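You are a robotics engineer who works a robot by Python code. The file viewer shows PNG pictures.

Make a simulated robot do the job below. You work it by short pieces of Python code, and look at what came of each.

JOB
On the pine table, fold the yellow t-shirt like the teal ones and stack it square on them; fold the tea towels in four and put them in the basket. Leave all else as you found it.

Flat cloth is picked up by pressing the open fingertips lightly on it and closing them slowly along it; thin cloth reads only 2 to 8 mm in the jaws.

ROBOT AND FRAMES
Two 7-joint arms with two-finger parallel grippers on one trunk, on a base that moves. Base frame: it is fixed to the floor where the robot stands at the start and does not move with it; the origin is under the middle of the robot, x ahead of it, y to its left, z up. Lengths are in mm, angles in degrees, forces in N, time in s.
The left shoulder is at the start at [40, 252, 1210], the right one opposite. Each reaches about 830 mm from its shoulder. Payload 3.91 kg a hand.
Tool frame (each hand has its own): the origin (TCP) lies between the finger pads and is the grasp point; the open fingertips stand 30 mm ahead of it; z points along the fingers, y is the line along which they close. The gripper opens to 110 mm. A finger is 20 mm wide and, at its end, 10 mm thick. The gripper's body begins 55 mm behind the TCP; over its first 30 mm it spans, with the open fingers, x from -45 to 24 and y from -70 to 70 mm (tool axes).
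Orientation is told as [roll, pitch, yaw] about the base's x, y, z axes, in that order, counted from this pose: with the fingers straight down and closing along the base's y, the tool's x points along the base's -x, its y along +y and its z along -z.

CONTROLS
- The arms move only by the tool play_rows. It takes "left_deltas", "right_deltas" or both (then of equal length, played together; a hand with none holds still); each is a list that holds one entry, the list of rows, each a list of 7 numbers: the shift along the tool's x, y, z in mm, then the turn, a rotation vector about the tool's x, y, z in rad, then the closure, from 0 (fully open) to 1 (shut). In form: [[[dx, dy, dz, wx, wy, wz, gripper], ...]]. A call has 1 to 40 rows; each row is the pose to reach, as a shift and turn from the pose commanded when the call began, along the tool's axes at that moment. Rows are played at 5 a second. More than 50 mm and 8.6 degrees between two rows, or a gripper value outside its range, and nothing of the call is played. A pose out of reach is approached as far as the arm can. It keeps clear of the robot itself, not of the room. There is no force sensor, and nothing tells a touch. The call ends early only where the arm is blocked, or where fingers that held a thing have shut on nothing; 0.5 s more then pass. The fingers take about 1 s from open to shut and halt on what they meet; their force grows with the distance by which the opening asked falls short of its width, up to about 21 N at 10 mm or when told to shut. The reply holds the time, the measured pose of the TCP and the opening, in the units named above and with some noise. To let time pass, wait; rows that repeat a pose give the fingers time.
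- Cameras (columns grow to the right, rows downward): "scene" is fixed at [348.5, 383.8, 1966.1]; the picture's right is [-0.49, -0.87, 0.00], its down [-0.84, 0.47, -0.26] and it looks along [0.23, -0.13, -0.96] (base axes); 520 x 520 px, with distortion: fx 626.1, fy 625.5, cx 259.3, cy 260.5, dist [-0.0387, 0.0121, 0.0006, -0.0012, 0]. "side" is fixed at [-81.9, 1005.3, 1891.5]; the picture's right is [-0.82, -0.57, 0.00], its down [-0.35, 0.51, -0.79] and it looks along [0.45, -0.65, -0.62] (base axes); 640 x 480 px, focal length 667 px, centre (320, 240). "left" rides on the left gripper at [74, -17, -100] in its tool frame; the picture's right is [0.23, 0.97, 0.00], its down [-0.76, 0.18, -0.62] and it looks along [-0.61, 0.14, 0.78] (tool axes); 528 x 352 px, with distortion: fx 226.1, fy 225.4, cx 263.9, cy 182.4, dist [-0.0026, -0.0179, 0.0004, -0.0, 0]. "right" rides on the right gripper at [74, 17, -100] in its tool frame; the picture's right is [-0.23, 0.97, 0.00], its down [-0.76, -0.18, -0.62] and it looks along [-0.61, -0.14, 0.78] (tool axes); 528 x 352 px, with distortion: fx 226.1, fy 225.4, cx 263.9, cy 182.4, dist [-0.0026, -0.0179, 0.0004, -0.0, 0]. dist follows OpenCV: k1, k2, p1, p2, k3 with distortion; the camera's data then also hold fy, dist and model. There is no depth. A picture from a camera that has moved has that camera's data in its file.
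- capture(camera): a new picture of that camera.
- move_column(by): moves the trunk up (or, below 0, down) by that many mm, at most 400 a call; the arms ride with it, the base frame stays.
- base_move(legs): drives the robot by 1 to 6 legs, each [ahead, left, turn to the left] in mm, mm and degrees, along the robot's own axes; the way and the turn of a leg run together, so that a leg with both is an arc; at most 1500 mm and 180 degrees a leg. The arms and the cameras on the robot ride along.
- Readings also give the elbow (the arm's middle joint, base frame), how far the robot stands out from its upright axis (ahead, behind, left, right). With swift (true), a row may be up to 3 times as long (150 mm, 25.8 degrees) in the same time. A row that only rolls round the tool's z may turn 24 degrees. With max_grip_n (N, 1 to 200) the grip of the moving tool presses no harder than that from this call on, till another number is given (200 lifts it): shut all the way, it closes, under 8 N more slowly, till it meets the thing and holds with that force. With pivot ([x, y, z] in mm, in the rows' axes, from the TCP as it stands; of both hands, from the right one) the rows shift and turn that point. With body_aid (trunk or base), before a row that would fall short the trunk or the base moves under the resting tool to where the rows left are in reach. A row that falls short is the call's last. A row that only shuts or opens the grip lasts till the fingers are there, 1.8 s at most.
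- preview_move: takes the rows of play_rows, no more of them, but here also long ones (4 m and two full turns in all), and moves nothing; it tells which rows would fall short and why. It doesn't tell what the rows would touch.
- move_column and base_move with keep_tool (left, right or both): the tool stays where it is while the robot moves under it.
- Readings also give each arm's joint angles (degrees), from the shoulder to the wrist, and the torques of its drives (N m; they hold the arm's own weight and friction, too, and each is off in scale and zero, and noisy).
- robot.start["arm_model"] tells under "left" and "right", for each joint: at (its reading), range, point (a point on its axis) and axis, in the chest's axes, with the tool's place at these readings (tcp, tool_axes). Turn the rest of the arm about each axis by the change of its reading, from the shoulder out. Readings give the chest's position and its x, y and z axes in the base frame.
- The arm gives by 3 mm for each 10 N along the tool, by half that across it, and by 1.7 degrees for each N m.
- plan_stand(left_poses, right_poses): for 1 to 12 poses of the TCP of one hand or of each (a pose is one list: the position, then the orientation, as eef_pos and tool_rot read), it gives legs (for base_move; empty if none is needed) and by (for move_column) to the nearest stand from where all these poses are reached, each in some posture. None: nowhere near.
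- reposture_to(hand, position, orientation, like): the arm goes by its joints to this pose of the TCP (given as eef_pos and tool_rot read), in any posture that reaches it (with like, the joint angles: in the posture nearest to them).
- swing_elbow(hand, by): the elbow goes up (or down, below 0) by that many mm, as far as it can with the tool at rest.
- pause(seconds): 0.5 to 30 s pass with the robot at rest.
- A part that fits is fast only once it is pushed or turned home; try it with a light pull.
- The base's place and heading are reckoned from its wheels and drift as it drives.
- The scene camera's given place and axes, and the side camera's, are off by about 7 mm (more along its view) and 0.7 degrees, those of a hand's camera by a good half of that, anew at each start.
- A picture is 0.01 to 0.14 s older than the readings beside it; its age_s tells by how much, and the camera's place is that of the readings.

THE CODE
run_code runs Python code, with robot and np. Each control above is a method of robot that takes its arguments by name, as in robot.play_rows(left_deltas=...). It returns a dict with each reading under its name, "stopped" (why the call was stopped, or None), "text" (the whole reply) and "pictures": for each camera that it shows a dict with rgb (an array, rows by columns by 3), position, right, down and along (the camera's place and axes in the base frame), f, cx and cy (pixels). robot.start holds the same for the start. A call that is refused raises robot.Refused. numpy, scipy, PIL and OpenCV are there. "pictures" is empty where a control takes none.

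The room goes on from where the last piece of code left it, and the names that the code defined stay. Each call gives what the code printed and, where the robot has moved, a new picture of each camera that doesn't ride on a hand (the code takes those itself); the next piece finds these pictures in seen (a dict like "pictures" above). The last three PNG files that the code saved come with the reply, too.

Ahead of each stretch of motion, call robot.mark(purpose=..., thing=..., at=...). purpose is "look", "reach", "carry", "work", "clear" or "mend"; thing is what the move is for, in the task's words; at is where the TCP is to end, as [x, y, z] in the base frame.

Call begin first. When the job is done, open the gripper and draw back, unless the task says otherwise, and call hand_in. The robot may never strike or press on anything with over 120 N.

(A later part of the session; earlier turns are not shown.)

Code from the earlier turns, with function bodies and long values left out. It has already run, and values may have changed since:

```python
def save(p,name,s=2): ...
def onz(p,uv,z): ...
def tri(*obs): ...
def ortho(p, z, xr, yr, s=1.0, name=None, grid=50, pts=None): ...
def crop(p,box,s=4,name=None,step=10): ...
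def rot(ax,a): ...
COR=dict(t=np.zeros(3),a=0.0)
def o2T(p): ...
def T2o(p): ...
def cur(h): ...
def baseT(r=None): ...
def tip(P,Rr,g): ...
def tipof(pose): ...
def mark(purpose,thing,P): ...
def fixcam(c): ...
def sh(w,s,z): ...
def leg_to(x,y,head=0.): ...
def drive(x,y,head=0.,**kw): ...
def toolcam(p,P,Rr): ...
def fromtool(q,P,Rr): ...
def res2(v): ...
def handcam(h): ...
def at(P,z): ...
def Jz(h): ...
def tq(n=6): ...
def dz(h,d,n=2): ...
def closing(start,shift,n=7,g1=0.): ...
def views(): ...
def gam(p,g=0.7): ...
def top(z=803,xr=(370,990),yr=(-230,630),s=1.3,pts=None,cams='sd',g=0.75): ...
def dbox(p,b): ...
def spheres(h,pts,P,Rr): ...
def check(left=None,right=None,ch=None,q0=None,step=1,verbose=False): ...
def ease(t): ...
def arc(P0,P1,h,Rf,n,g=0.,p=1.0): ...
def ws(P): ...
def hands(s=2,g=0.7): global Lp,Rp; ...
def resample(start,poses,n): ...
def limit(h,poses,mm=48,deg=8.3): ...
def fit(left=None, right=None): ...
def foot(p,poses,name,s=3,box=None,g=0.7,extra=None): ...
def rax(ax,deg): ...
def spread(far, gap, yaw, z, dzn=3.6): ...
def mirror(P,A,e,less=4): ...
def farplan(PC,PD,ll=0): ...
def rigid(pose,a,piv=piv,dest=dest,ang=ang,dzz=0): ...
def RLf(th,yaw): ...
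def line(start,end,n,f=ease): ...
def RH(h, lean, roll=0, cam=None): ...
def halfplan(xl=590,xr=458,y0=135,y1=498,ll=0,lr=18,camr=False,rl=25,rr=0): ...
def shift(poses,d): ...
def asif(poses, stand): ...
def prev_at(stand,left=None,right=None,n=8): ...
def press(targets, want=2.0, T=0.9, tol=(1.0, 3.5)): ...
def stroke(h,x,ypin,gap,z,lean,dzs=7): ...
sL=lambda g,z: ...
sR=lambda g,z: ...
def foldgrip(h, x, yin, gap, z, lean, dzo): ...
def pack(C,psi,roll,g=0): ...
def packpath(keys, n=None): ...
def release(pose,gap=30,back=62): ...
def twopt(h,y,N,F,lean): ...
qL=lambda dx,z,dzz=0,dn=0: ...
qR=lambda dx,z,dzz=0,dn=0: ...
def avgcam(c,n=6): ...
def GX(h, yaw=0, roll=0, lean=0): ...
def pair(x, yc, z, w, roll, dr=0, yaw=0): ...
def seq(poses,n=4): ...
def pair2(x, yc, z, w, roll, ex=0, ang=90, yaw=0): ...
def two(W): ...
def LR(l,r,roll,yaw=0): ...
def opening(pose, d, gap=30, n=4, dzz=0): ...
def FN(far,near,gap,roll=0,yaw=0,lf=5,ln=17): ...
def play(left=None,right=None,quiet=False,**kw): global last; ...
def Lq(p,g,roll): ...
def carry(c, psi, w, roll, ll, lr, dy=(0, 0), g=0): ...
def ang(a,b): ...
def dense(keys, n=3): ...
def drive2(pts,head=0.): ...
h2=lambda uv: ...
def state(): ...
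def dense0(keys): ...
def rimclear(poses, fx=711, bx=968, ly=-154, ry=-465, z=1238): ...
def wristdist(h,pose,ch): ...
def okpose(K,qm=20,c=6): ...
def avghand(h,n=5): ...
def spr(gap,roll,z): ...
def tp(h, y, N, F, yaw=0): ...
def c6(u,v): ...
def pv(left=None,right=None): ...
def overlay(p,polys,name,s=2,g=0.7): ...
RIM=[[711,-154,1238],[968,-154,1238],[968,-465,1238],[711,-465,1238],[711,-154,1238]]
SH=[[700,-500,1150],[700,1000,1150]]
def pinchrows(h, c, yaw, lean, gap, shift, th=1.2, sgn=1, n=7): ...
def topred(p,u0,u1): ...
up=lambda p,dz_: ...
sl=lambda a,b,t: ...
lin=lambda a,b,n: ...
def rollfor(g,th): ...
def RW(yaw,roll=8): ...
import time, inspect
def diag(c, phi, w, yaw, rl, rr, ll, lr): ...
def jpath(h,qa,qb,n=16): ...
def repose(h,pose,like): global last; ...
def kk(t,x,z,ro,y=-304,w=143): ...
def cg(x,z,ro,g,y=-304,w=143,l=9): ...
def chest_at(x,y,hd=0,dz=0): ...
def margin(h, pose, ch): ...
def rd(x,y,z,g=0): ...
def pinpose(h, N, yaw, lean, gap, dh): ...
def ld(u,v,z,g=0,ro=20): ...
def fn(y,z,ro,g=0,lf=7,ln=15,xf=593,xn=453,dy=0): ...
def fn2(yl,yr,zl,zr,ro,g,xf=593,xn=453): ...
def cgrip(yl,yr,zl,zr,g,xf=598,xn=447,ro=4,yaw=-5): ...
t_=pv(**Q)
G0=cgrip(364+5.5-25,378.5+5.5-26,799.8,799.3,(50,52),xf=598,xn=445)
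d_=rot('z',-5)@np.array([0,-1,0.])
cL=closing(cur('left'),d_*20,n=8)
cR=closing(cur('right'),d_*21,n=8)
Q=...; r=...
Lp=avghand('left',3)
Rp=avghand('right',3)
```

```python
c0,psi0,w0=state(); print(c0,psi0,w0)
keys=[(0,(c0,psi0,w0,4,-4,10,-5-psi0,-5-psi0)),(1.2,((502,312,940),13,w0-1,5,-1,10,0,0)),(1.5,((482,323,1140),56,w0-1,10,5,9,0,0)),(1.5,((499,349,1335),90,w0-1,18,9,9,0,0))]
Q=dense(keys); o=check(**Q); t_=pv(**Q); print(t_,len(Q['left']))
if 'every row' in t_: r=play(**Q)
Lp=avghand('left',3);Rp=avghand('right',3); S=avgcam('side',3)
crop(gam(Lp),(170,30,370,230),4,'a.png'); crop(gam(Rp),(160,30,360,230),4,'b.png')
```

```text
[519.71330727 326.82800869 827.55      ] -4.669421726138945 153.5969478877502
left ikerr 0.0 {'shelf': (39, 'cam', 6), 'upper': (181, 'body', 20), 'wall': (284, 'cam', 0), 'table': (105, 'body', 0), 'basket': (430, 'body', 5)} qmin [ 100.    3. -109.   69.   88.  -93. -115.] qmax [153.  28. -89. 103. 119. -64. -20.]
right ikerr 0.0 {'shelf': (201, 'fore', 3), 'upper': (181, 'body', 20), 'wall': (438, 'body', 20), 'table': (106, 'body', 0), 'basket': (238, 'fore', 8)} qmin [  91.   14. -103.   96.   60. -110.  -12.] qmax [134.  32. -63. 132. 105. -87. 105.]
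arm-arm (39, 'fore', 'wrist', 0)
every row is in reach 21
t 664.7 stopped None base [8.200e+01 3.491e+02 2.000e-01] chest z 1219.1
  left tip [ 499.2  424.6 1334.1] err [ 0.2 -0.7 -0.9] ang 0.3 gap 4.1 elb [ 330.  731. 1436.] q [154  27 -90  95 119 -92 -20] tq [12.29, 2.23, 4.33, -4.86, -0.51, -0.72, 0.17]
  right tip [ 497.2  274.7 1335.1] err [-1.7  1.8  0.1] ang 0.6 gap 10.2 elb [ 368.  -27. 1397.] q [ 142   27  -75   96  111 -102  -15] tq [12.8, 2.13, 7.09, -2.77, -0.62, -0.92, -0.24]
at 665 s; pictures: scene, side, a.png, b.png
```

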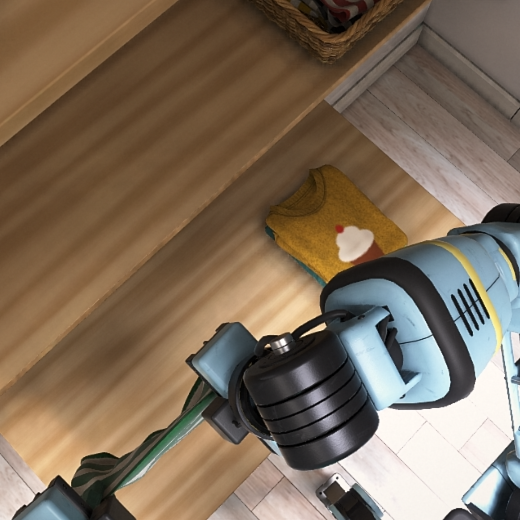

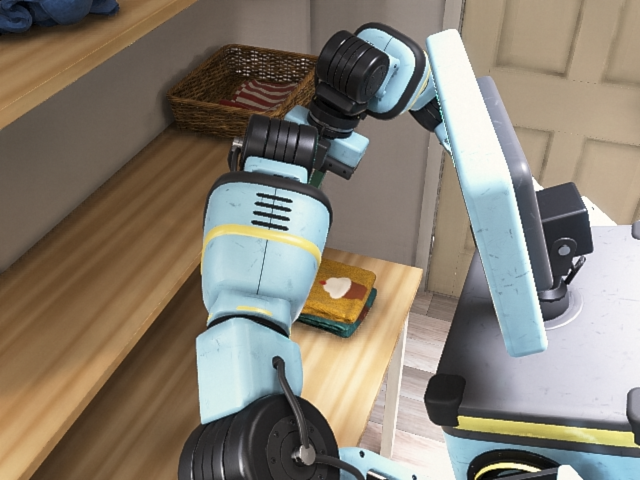

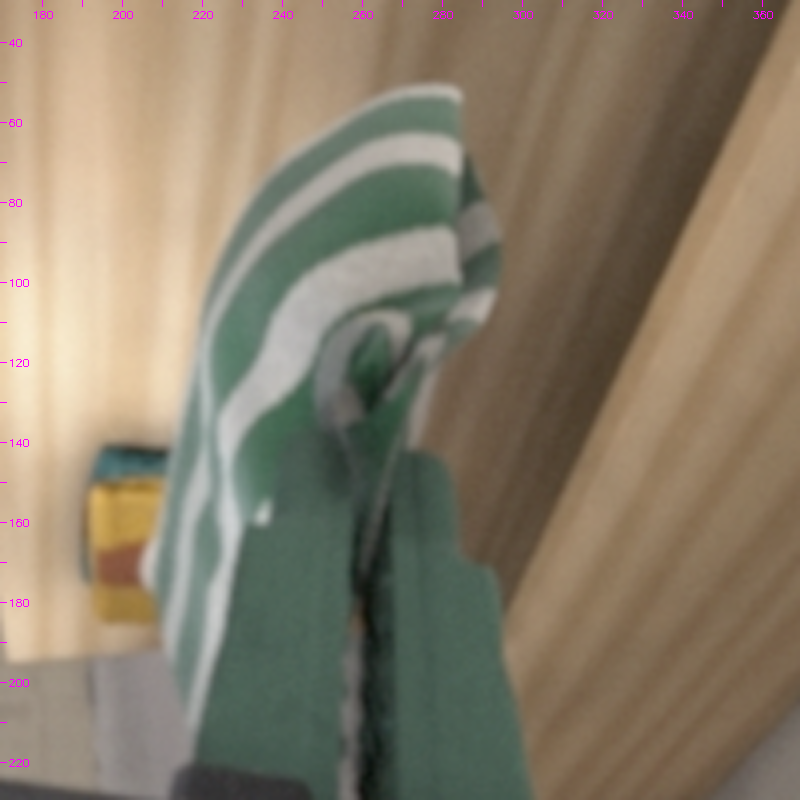

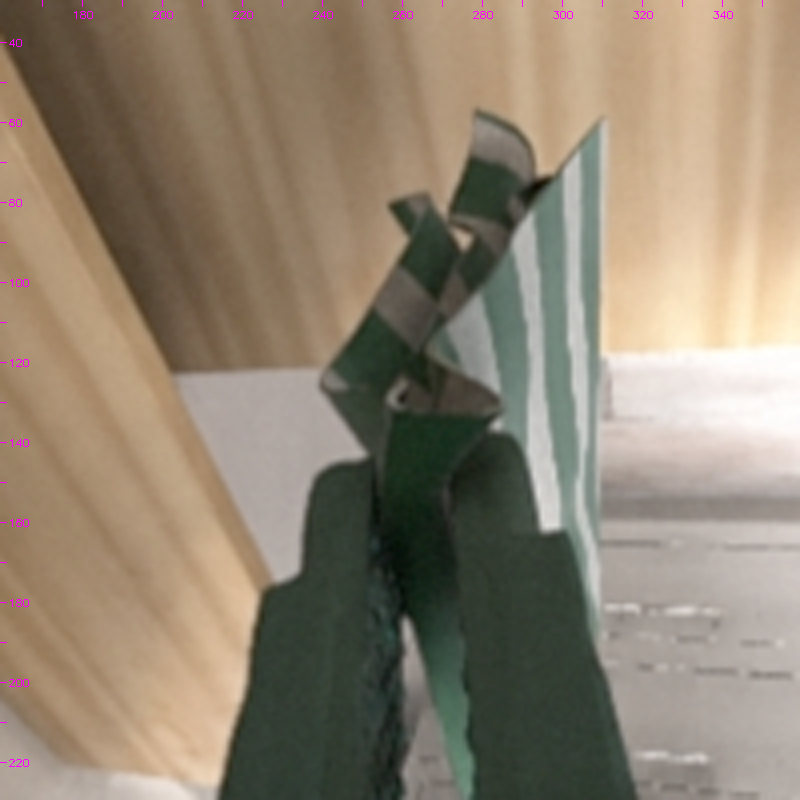

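```python
r=drive2([(111,-309)],0)
Lp=avghand('left',3);Rp=avghand('right',3); S=avgcam('side',3)
overlay(Lp,[RIM,SH],'l.png'); overlay(Rp,[RIM,SH],'r.png'); crop(gam(S),(150,0,450,170),4,'s.png'); print(state())
```

```text
[[ 2.780e+01 -6.581e+02 -2.000e-01]]
t 671.5 stopped None base [ 1.071e+02 -3.125e+02 -3.000e-01] chest z 1219.1
  left tip [ 526.1 -239.9 1334.6] err [0. 0. 0.] ang 0.0 gap 4.1 elb [ 359.   67. 1436.] q [154  27 -90  95 119 -92 -20] tq [12.55, 2.17, 4.37, -4.42, -0.64, -0.55, 0.14]
  right tip [ 522.7 -389.6 1335.6] err [0. 0. 0.] ang 0.0 gap 10.2 elb [ 394. -690. 1397.] q [ 143   27  -74   96  111 -102  -15] tq [12.38, 1.95, 6.84, -2.95, -0.57, -0.97, -0.27]
(array([ 524.38583406, -314.77582275, 1335.13752791]), np.float64(88.68688798109508), np.float64(149.7329148253857))
at 674 s; pictures: scene, side, l.png, r.png, s.png
```

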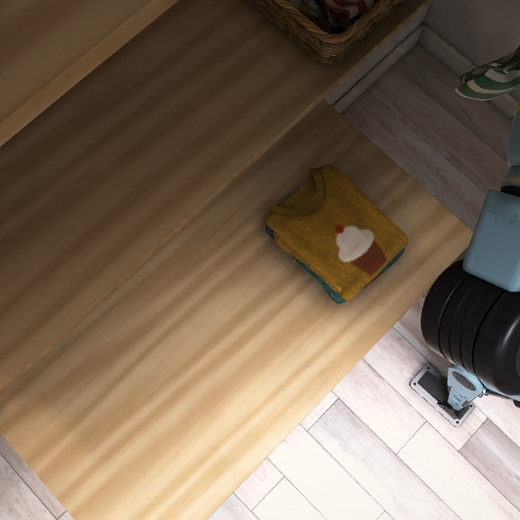

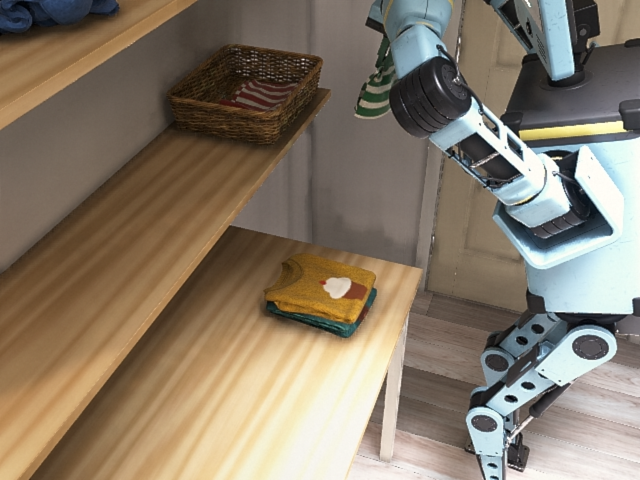

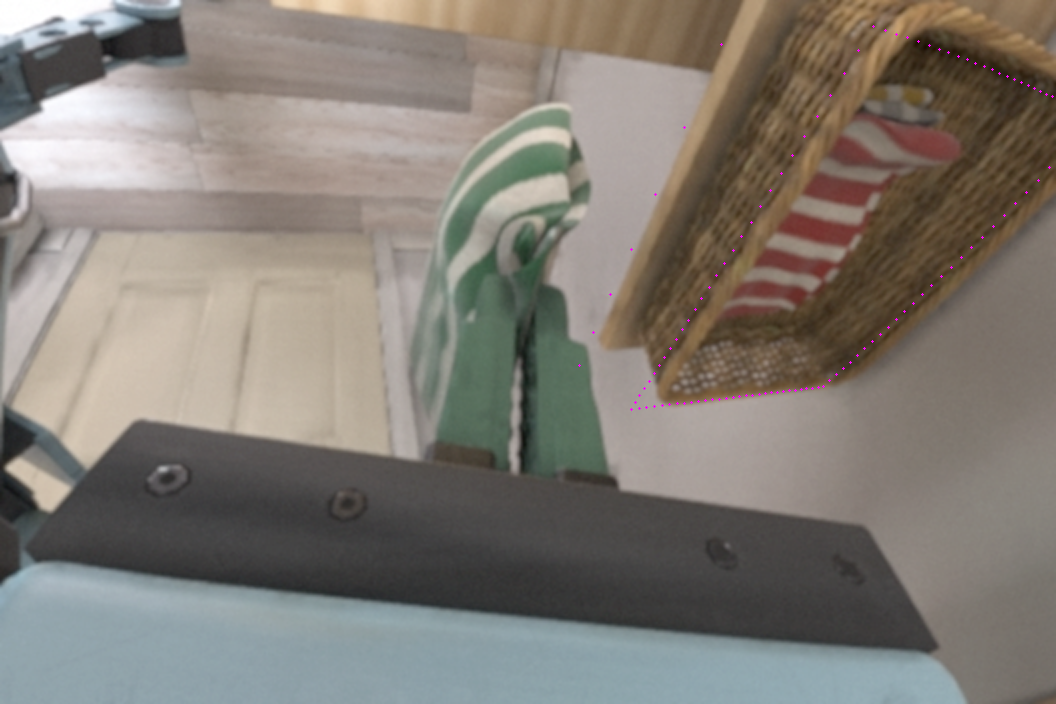

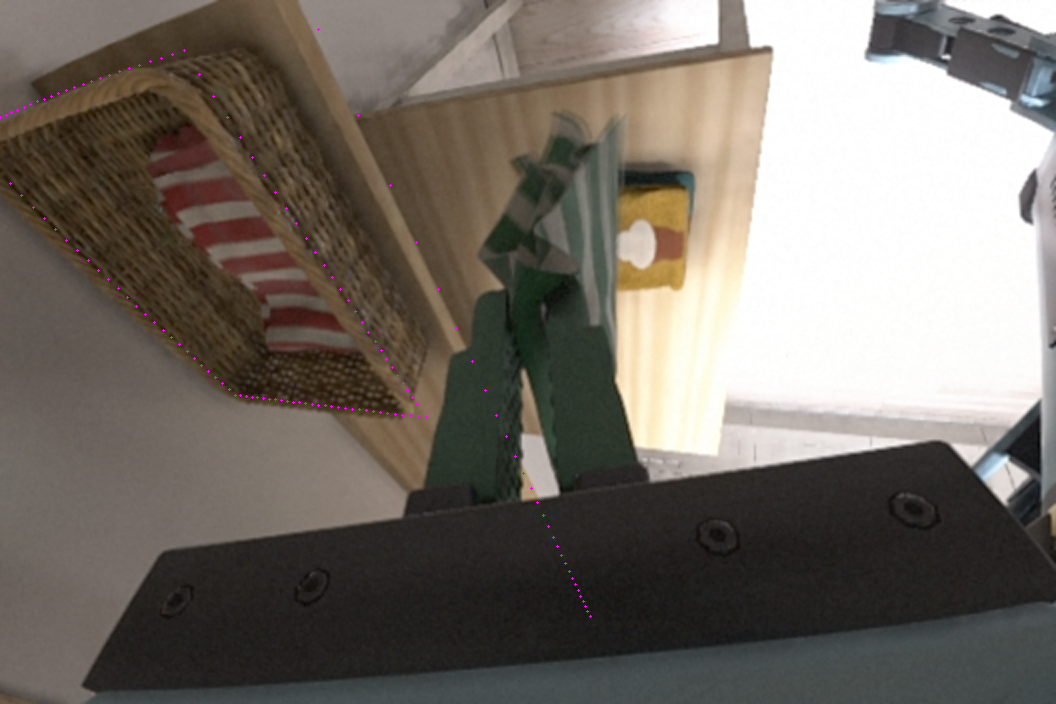

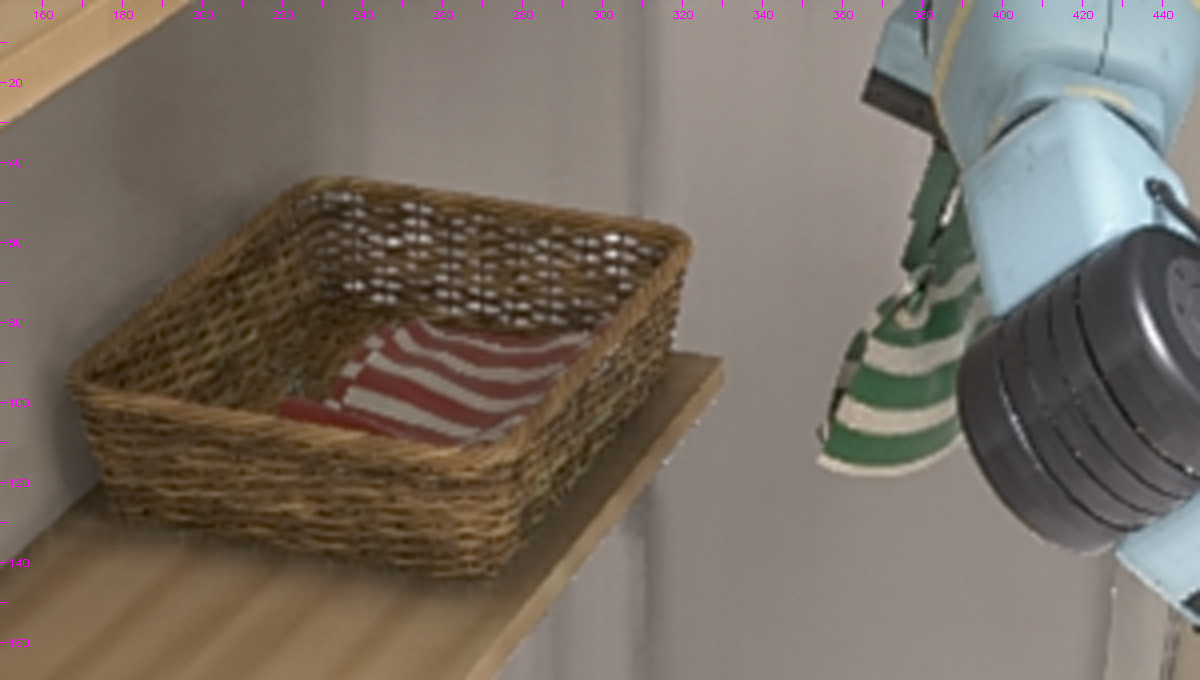

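```python
print([onz(Lp,h2(u),1238).round() for u in[(838,118),(800,182),(745,265),(700,338),(960,268),(1020,222),(980,32)]])
print([onz(Rp,h2(u),1238).round() for u in[(200,120),(232,162),(292,243),(352,332),(50,240),(150,328),(60,100)]])
print([onz(Lp,h2(u),1150).round() for u in[(742,50),(690,170),(632,300)]],[onz(Rp,h2(u),1150).round() for u in[(290,40),(370,190),(430,305)]])
print(tri((Lp,h2((960,148))),(Rp,h2((266,350)))),tri((Lp,h2((790,312))),(Rp,h2((155,150)))))
print(tri((S,(354,114)),(Lp,h2((568,104)))))
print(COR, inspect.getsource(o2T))
```

```text
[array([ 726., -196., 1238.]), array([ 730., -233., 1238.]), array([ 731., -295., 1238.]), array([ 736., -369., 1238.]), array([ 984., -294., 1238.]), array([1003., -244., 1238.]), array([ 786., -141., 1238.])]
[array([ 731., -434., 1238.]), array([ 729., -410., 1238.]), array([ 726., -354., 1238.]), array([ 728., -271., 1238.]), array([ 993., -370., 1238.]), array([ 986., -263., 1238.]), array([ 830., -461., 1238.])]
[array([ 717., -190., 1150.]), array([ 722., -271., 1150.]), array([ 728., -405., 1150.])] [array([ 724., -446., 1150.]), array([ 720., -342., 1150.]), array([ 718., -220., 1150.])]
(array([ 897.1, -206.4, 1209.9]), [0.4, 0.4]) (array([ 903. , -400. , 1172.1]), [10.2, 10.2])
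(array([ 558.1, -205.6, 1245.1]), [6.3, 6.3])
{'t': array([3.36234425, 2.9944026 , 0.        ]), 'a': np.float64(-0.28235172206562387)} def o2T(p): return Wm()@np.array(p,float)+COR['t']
at 674 s; pictures: none, as the robot has not moved
```

```python
COR['t']=COR['t']+np.array([-16.,0,0])
def kk(t,x,z,ro,y=-306,w=147): return (t,((x,y,z),90,w,ro,9,9,0,0))
def cg(x,z,ro,g,y=-306,w=147,l=9): return carry((x,y,z),90,w,ro,l,l,g=g)
c0,psi0,w0=state(); print(c0,psi0,w0,baseT())
keys=[(0,(c0,psi0,w0,18,9,9,0,0)),kk(1.4,650,1386,52),kk(1.0,785,1386,64),kk(1.0,860,1334,56)]
Q=dense(keys); o=check(**Q); t_=pv(**Q); print(t_,len(Q['left'])); print(rimclear(Q['left']),rimclear(Q['right']))
if 'every row' in t_:
    mark('carry','folded green tea towel into the basket',cg(762,1216,14,0)[1][0]); r=play(**Q)
Lp=avghand('left',3);Rp=avghand('right',3); S=avgcam('side',3)
overlay(Lp,[RIM],'l.png'); overlay(Rp,[RIM],'r.png'); crop(gam(S),(150,0,400,170),4,'a.png')
```

```text
[ 508.38583406 -314.77582275 1335.13752791] 88.68688798109511 149.7329148253857 [ 9.10612086e+01 -3.12503720e+02 -2.82351722e-01]
left ikerr 0.0 {'shelf': (168, 'body', 16), 'upper': (48, 'body', 11), 'wall': (154, 'body', 16), 'table': (426, 'upper', 16), 'basket': (77, 'body', 16)} qmin [ 134.    7. -100.   42.   74.  -91.  -54.] qmax [155.  28. -90.  95. 118. -55. -21.]
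right ikerr 0.0 {'shelf': (168, 'body', 16), 'upper': (48, 'body', 11), 'wall': (154, 'body', 16), 'table': (492, 'upper', 16), 'basket': (77, 'body', 16)} qmin [ 129.    6.  -86.   41.   65. -102.  -55.] qmax [144.  27. -75.  96. 110. -61. -14.]
arm-arm (87, 'body', 'body', 5)
every row is in reach 17
(85, 'body', 16) (86, 'body', 16)
t 678.5 stopped None base [ 9.110e+01 -3.126e+02 -3.000e-01] chest z 1219.7
  left tip [ 860.6 -232.8 1334.3] err [ 0.7 -0.4  0.3] ang 0.2 gap 4.1 elb [ 432.  -48. 1351.] q [132   7 -92  42  80 -58 -54] tq [21.17, 0.94, 4.41, -1.79, -0.4, 0.65, 0.07]
  right tip [ 861.1 -380.3 1334.2] err [ 1.2 -0.8  0.3] ang 0.2 gap 4.8 elb [ 439. -564. 1338.] q [129   5 -82  40  72 -61 -56] tq [20.42, 1.43, 6.26, 0.11, -0.4, 0.5, -0.33]
at 679 s; pictures: scene, side, l.png, r.png, a.png
```

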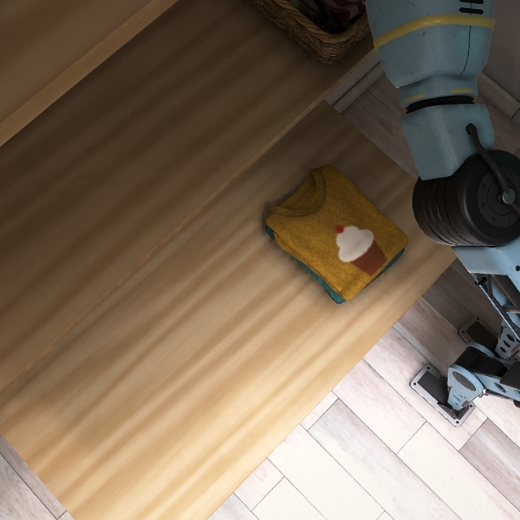

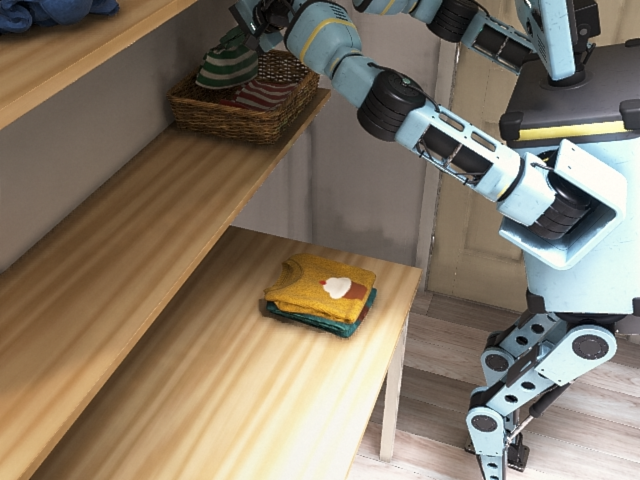

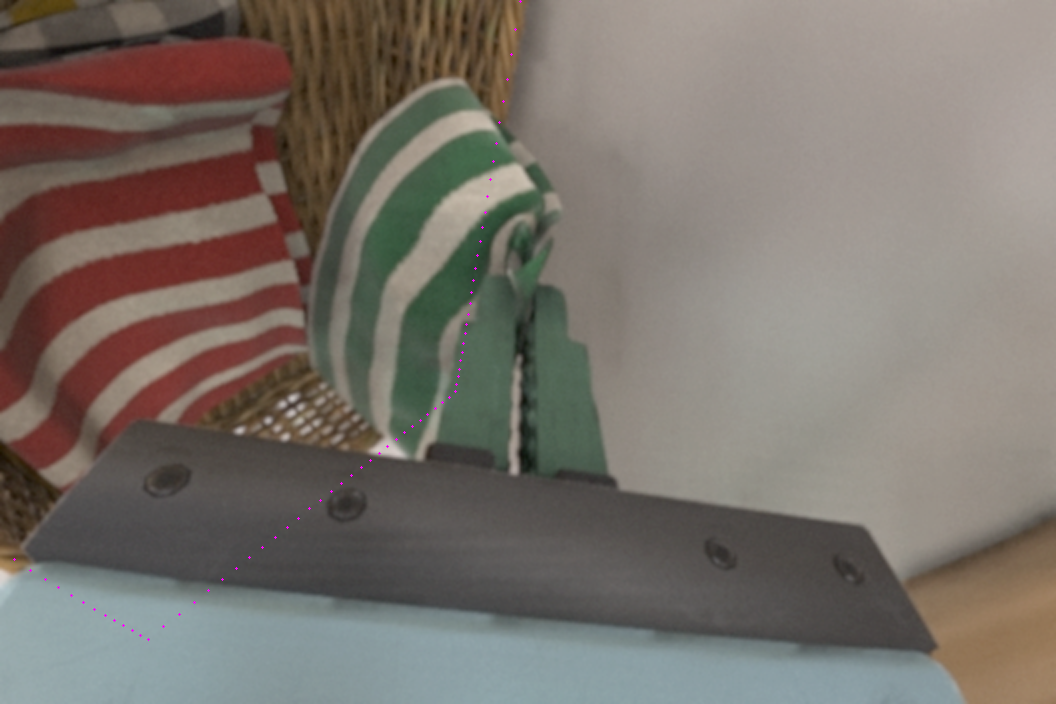

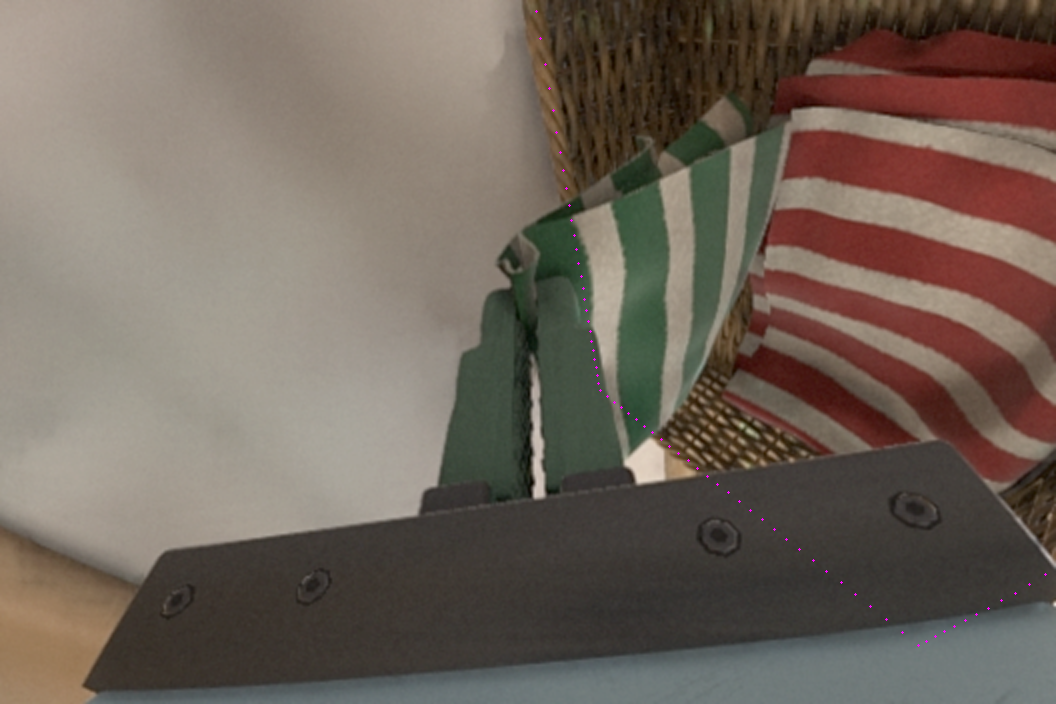

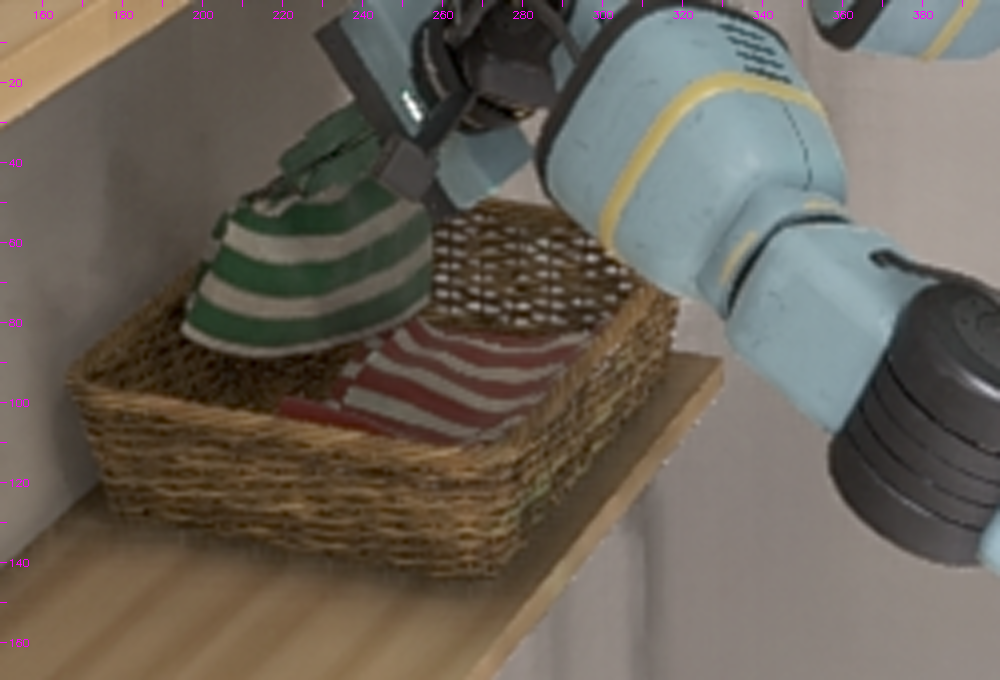

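```python
print(tri((S,(256,76)),(Rp,h2((788,122)))),tri((Lp,h2((312,350))),(Rp,h2((788,122)))),tri((S,(195,81)),(Lp,h2((462,80)))))
print(tri((Lp,h2((290,75))),(Rp,h2((725,395)))),tri((Lp,h2((305,345))),(Rp,h2((792,110)))), tri((Lp,h2((290,262))),(Rp,h2((765,275)))))
keys2=[kk(0,860,1334,56),kk(0.6,876,1314,56),kk(0.6,859,1292,48),kk(0.6,830,1269,37),kk(0.6,802,1246,27),kk(0.6,778,1226,20),kk(0.6,760,1216,15)]
Q=dense(keys2); t_=pv(**Q); print(t_,rimclear(Q['left']),rimclear(Q['right']))
```

```text
(array([ 859.8, -388.5, 1202.8]), [2.0, 2.0]) (array([ 870.6, -380.1, 1186.9]), [0.3, 0.3]) (array([ 910.8, -195.3, 1261.7]), [3.1, 3.1])
(array([ 869.3, -207.2, 1206.5]), [1.0, 1.0]) (array([ 872.3, -382.1, 1179.3]), [1.8, 1.8]) (array([ 865.2, -302.9, 1191.2]), [0.4, 0.4])
every row is in reach (15, 'finger', 17) (15, 'finger', 17)
at 679 s; pictures: scene, side
```

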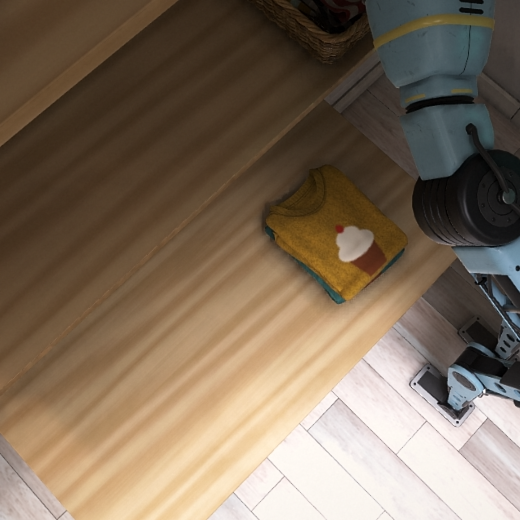

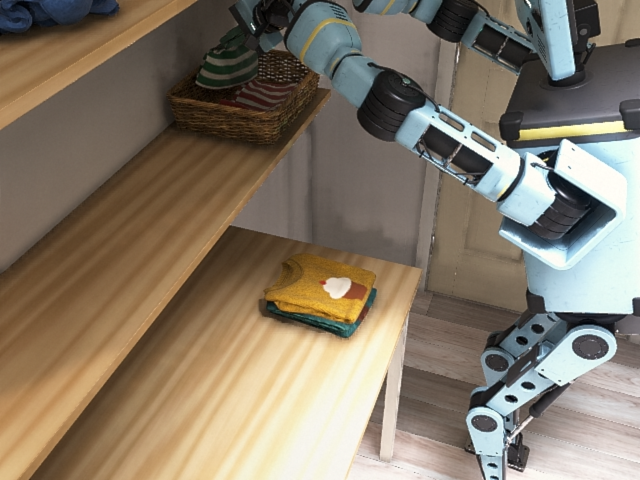

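```python
keys2=[kk(0,860,1334,56),kk(0.6,868,1318,55),kk(0.6,853,1297,47),kk(0.6,827,1272,37),kk(0.6,801,1248,27),kk(0.6,778,1227,20),kk(0.6,760,1215,15)]
Q=dense(keys2); t_=pv(**Q); print(t_,rimclear(Q['left']),rimclear(Q['right']))
if 'every row' in t_: r=play(**Q)
Lp=avghand('left',3);Rp=avghand('right',3); S=avgcam('side',3)
overlay(Lp,[RIM],'l.png',g=0.6); overlay(Rp,[RIM],'r.png',g=0.6); crop(gam(S),(150,0,400,170),4,'a.png')
```

```text
every row is in reach (14, 'finger', 17) (14, 'finger', 17)
t 683.1 stopped None base [ 9.110e+01 -3.126e+02 -3.000e-01] chest z 1218.6
  left tip [ 761.1 -233.9 1215.7] err [ 1.2 -1.3  0.7] ang 0.2 gap 4.1 elb [ 443.  -70. 1326.] q [127   3 -88  34  99 -91 -59] tq [20.65, 1.24, 3.58, -0.49, -0.14, 0.32, 0.14]
  right tip [ 761.6 -381.2 1215.8] err [ 1.6 -1.7  0.8] ang 0.2 gap 4.8 elb [ 446. -543. 1318.] q [125   2 -80  32  90 -93 -59] tq [20.09, 0.96, 5.63, 0.96, 0.0, -0.02, -0.34]
at 684 s; pictures: scene, side, l.png, r.png, a.png
```

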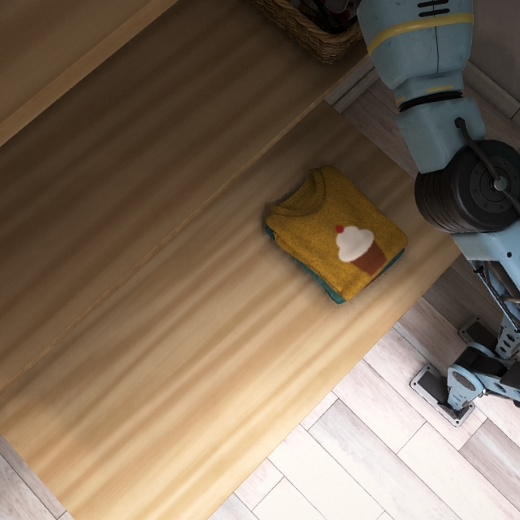

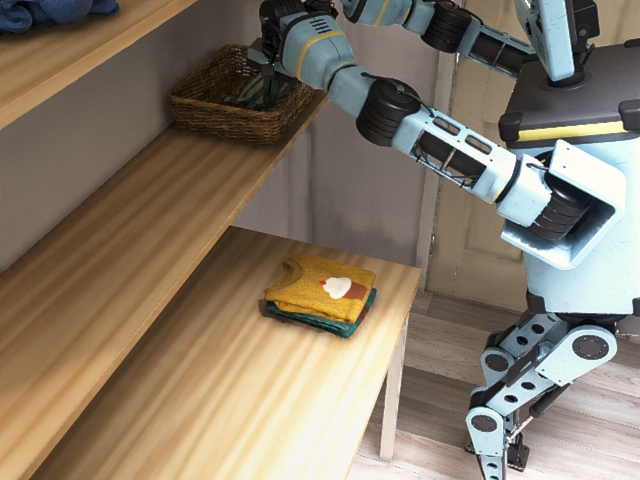

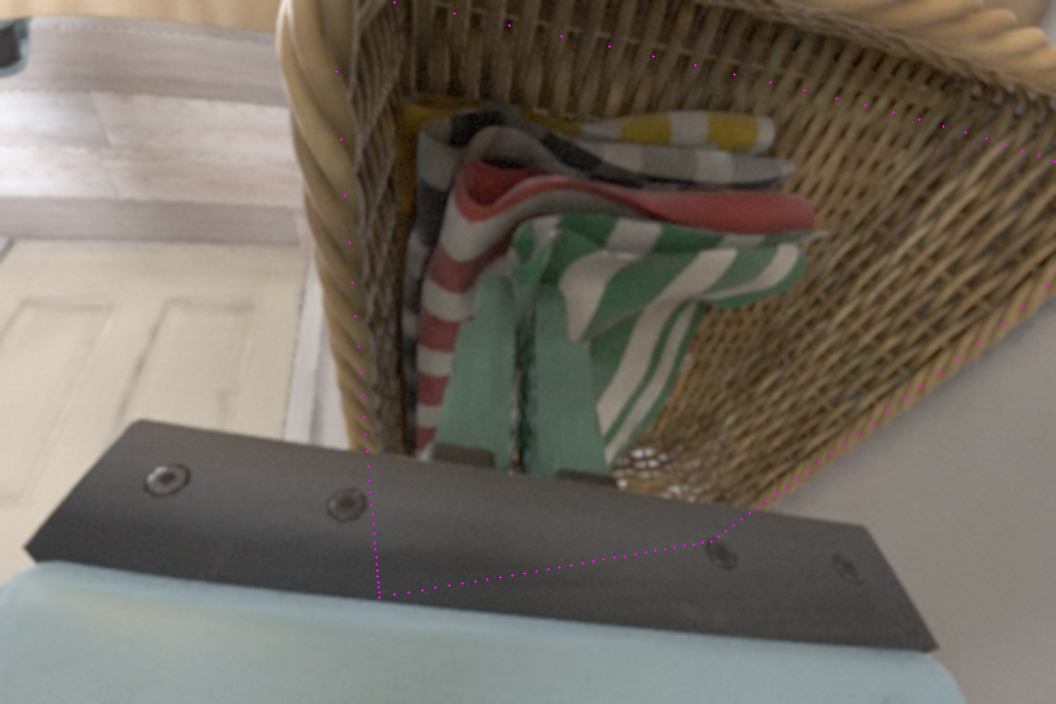

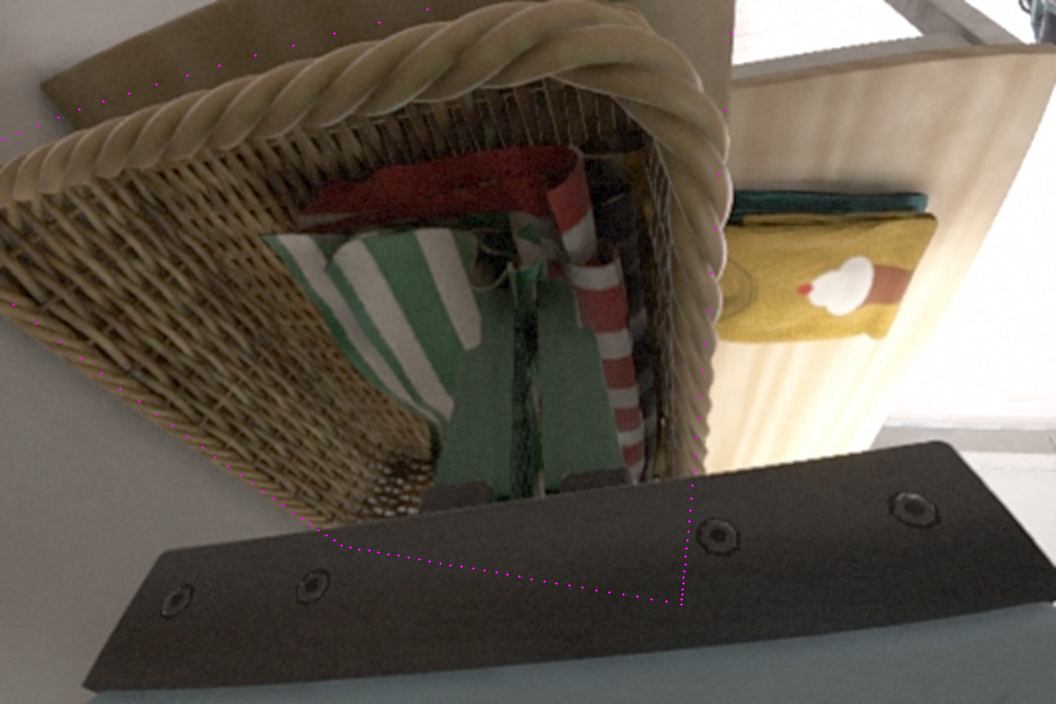

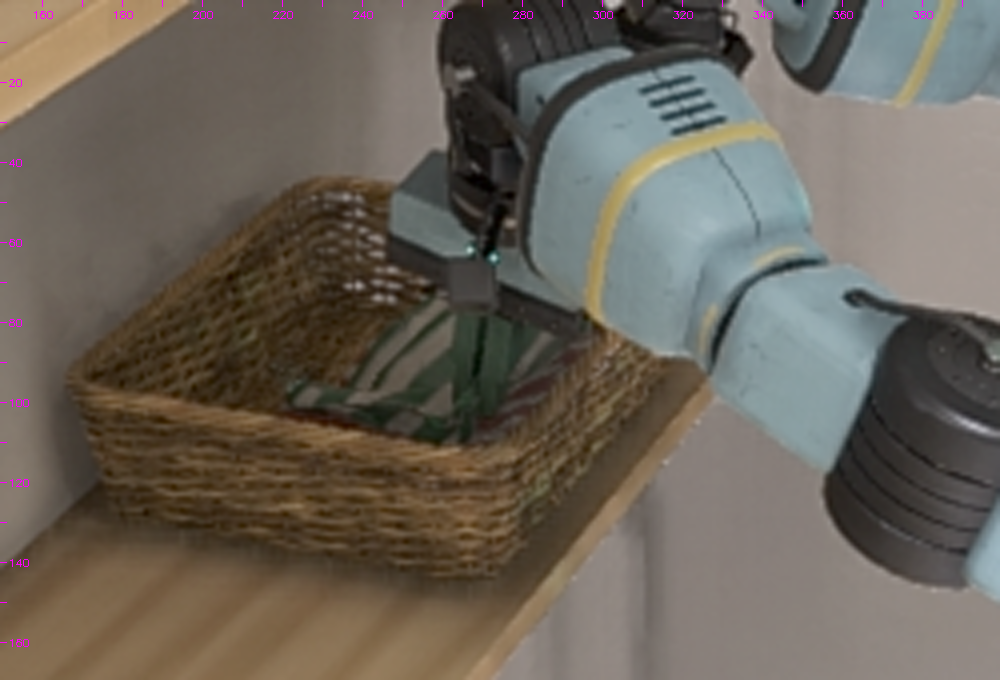

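```python
W=[(0.8,cg(759,1212,14,24)),(0.8,cg(759,1252,16,24)),(0.6,cg(750,1290,18,24)),(0.6,cg(705,1298,17,30)),(1.2,cg(590,1285,15,60,w=190))]
Q=two(W); t_=pv(**Q); print(t_,rimclear(Q['left'],fx=707),rimclear(Q['right'],fx=707))
if 'every row' in t_:
    mark('clear','folded green tea towel',Q['right'][-1][0]); r=play(**{h:Q[h][:11] for h in Q}); Qrest={h:Q[h][11:] for h in Q}
Lp=avghand('left',3);Rp=avghand('right',3); S=avgcam('side',4)
save(gam(Lp,0.6),'l.png'); save(gam(Rp,0.6),'r.png'); crop(gam(S),(150,20,350,160),5,'a.png')
```

```text
every row is in reach (5, 'finger', 3) (5, 'finger', 3)
t 686.8 stopped None base [ 9.110e+01 -3.126e+02 -3.000e-01] chest z 1219.9
  left tip [ 750.4 -232.9 1290.5] err [ 0.4 -0.3  0.5] ang 0.2 gap 23.8 elb [ 425.  -95. 1362.] q [134  -1 -86  24  98 -95 -64] tq [20.49, 1.5, 2.63, -0.06, 0.03, 0.3, 0.15]
  right tip [ 751.3 -380.6 1290.4] err [ 1.4 -1.1  0.4] ang 0.2 gap 24.1 elb [ 423. -501. 1359.] q [132  -6 -77  16  88 -97 -67] tq [19.33, 2.75, 3.59, 1.88, 0.04, 0.17, -0.3]
at 687 s; pictures: scene, side, l.png, r.png, a.png
```

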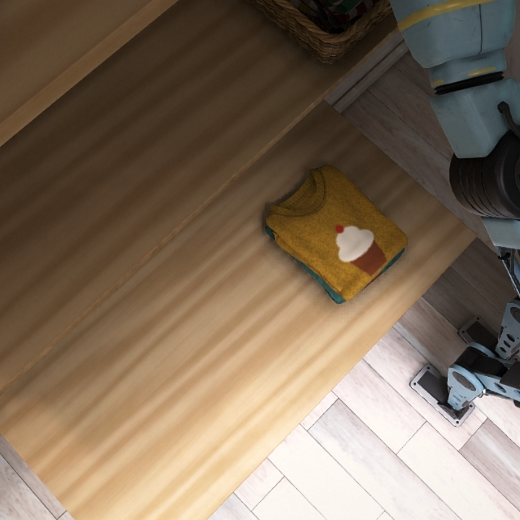

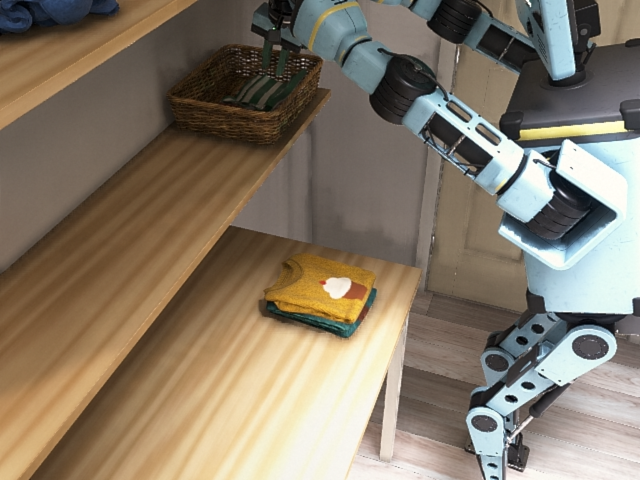

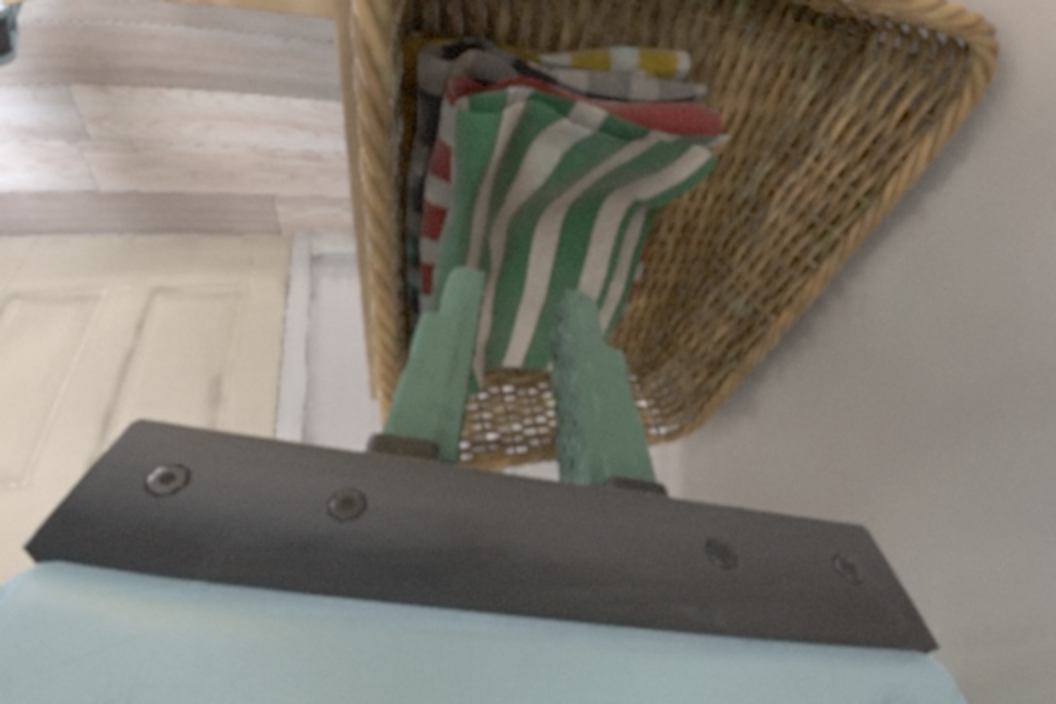

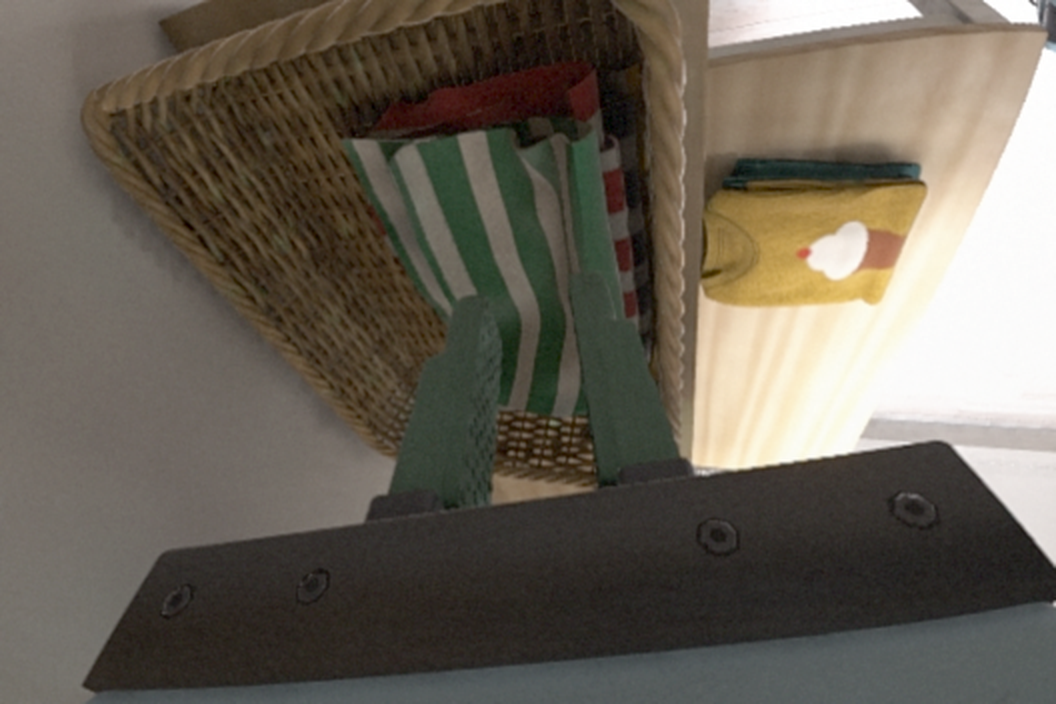

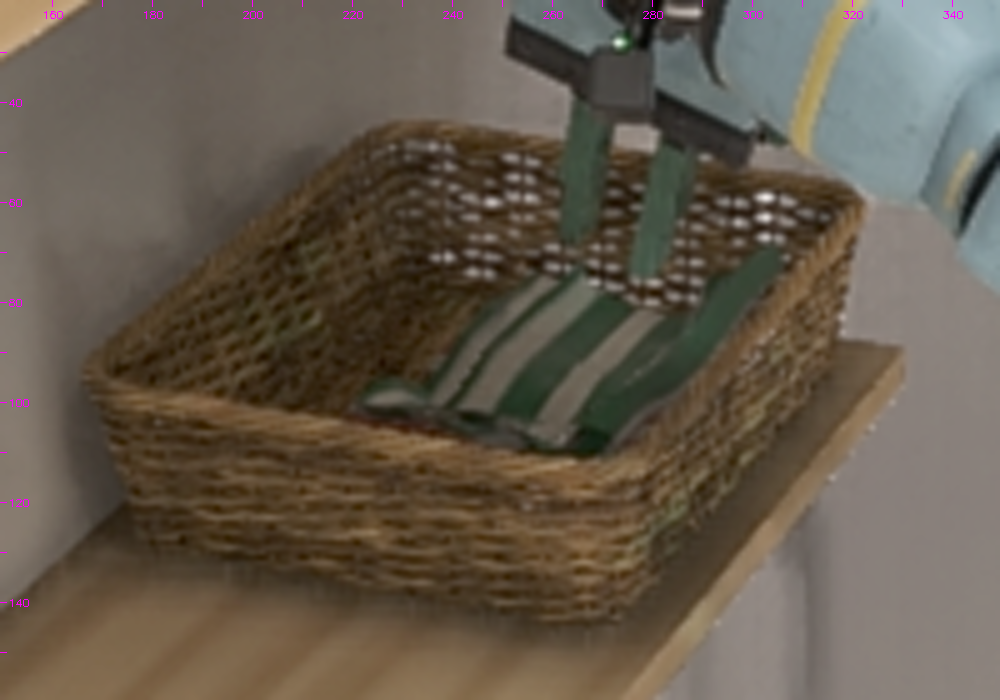

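```python
print('front right',tri((S,(304,70)),(Rp,h2((580,138)))))
print('back right',tri((S,(258,74)),(Rp,h2((343,140)))))
print('front left',tri((S,(270,108)),(Lp,h2((462,105)))))
print('back left',tri((S,(222,99)),(Lp,h2((722,140)))))
ortho(gam(Lp,0.6),1210,(690,990),(-470,-140),3,'a.png',grid=20); ortho(gam(Rp,0.6),1210,(690,990),(-470,-140),3,'b.png',grid=20)
crop(gam(Rp,0.5),(160,20,340,130),7,'c.png')
```

```text
front right (array([ 742.3, -407.8, 1227.4]), [2.0, 2.0])
back right (array([ 864. , -408.7, 1199.7]), [2.7, 2.7])
front left (array([ 737.1, -194.8, 1229.8]), [0.4, 0.4])
back left (array([ 849.5, -194.2, 1231.8]), [0.7, 0.7])
at 687 s; pictures: a.png, b.png, c.png
```

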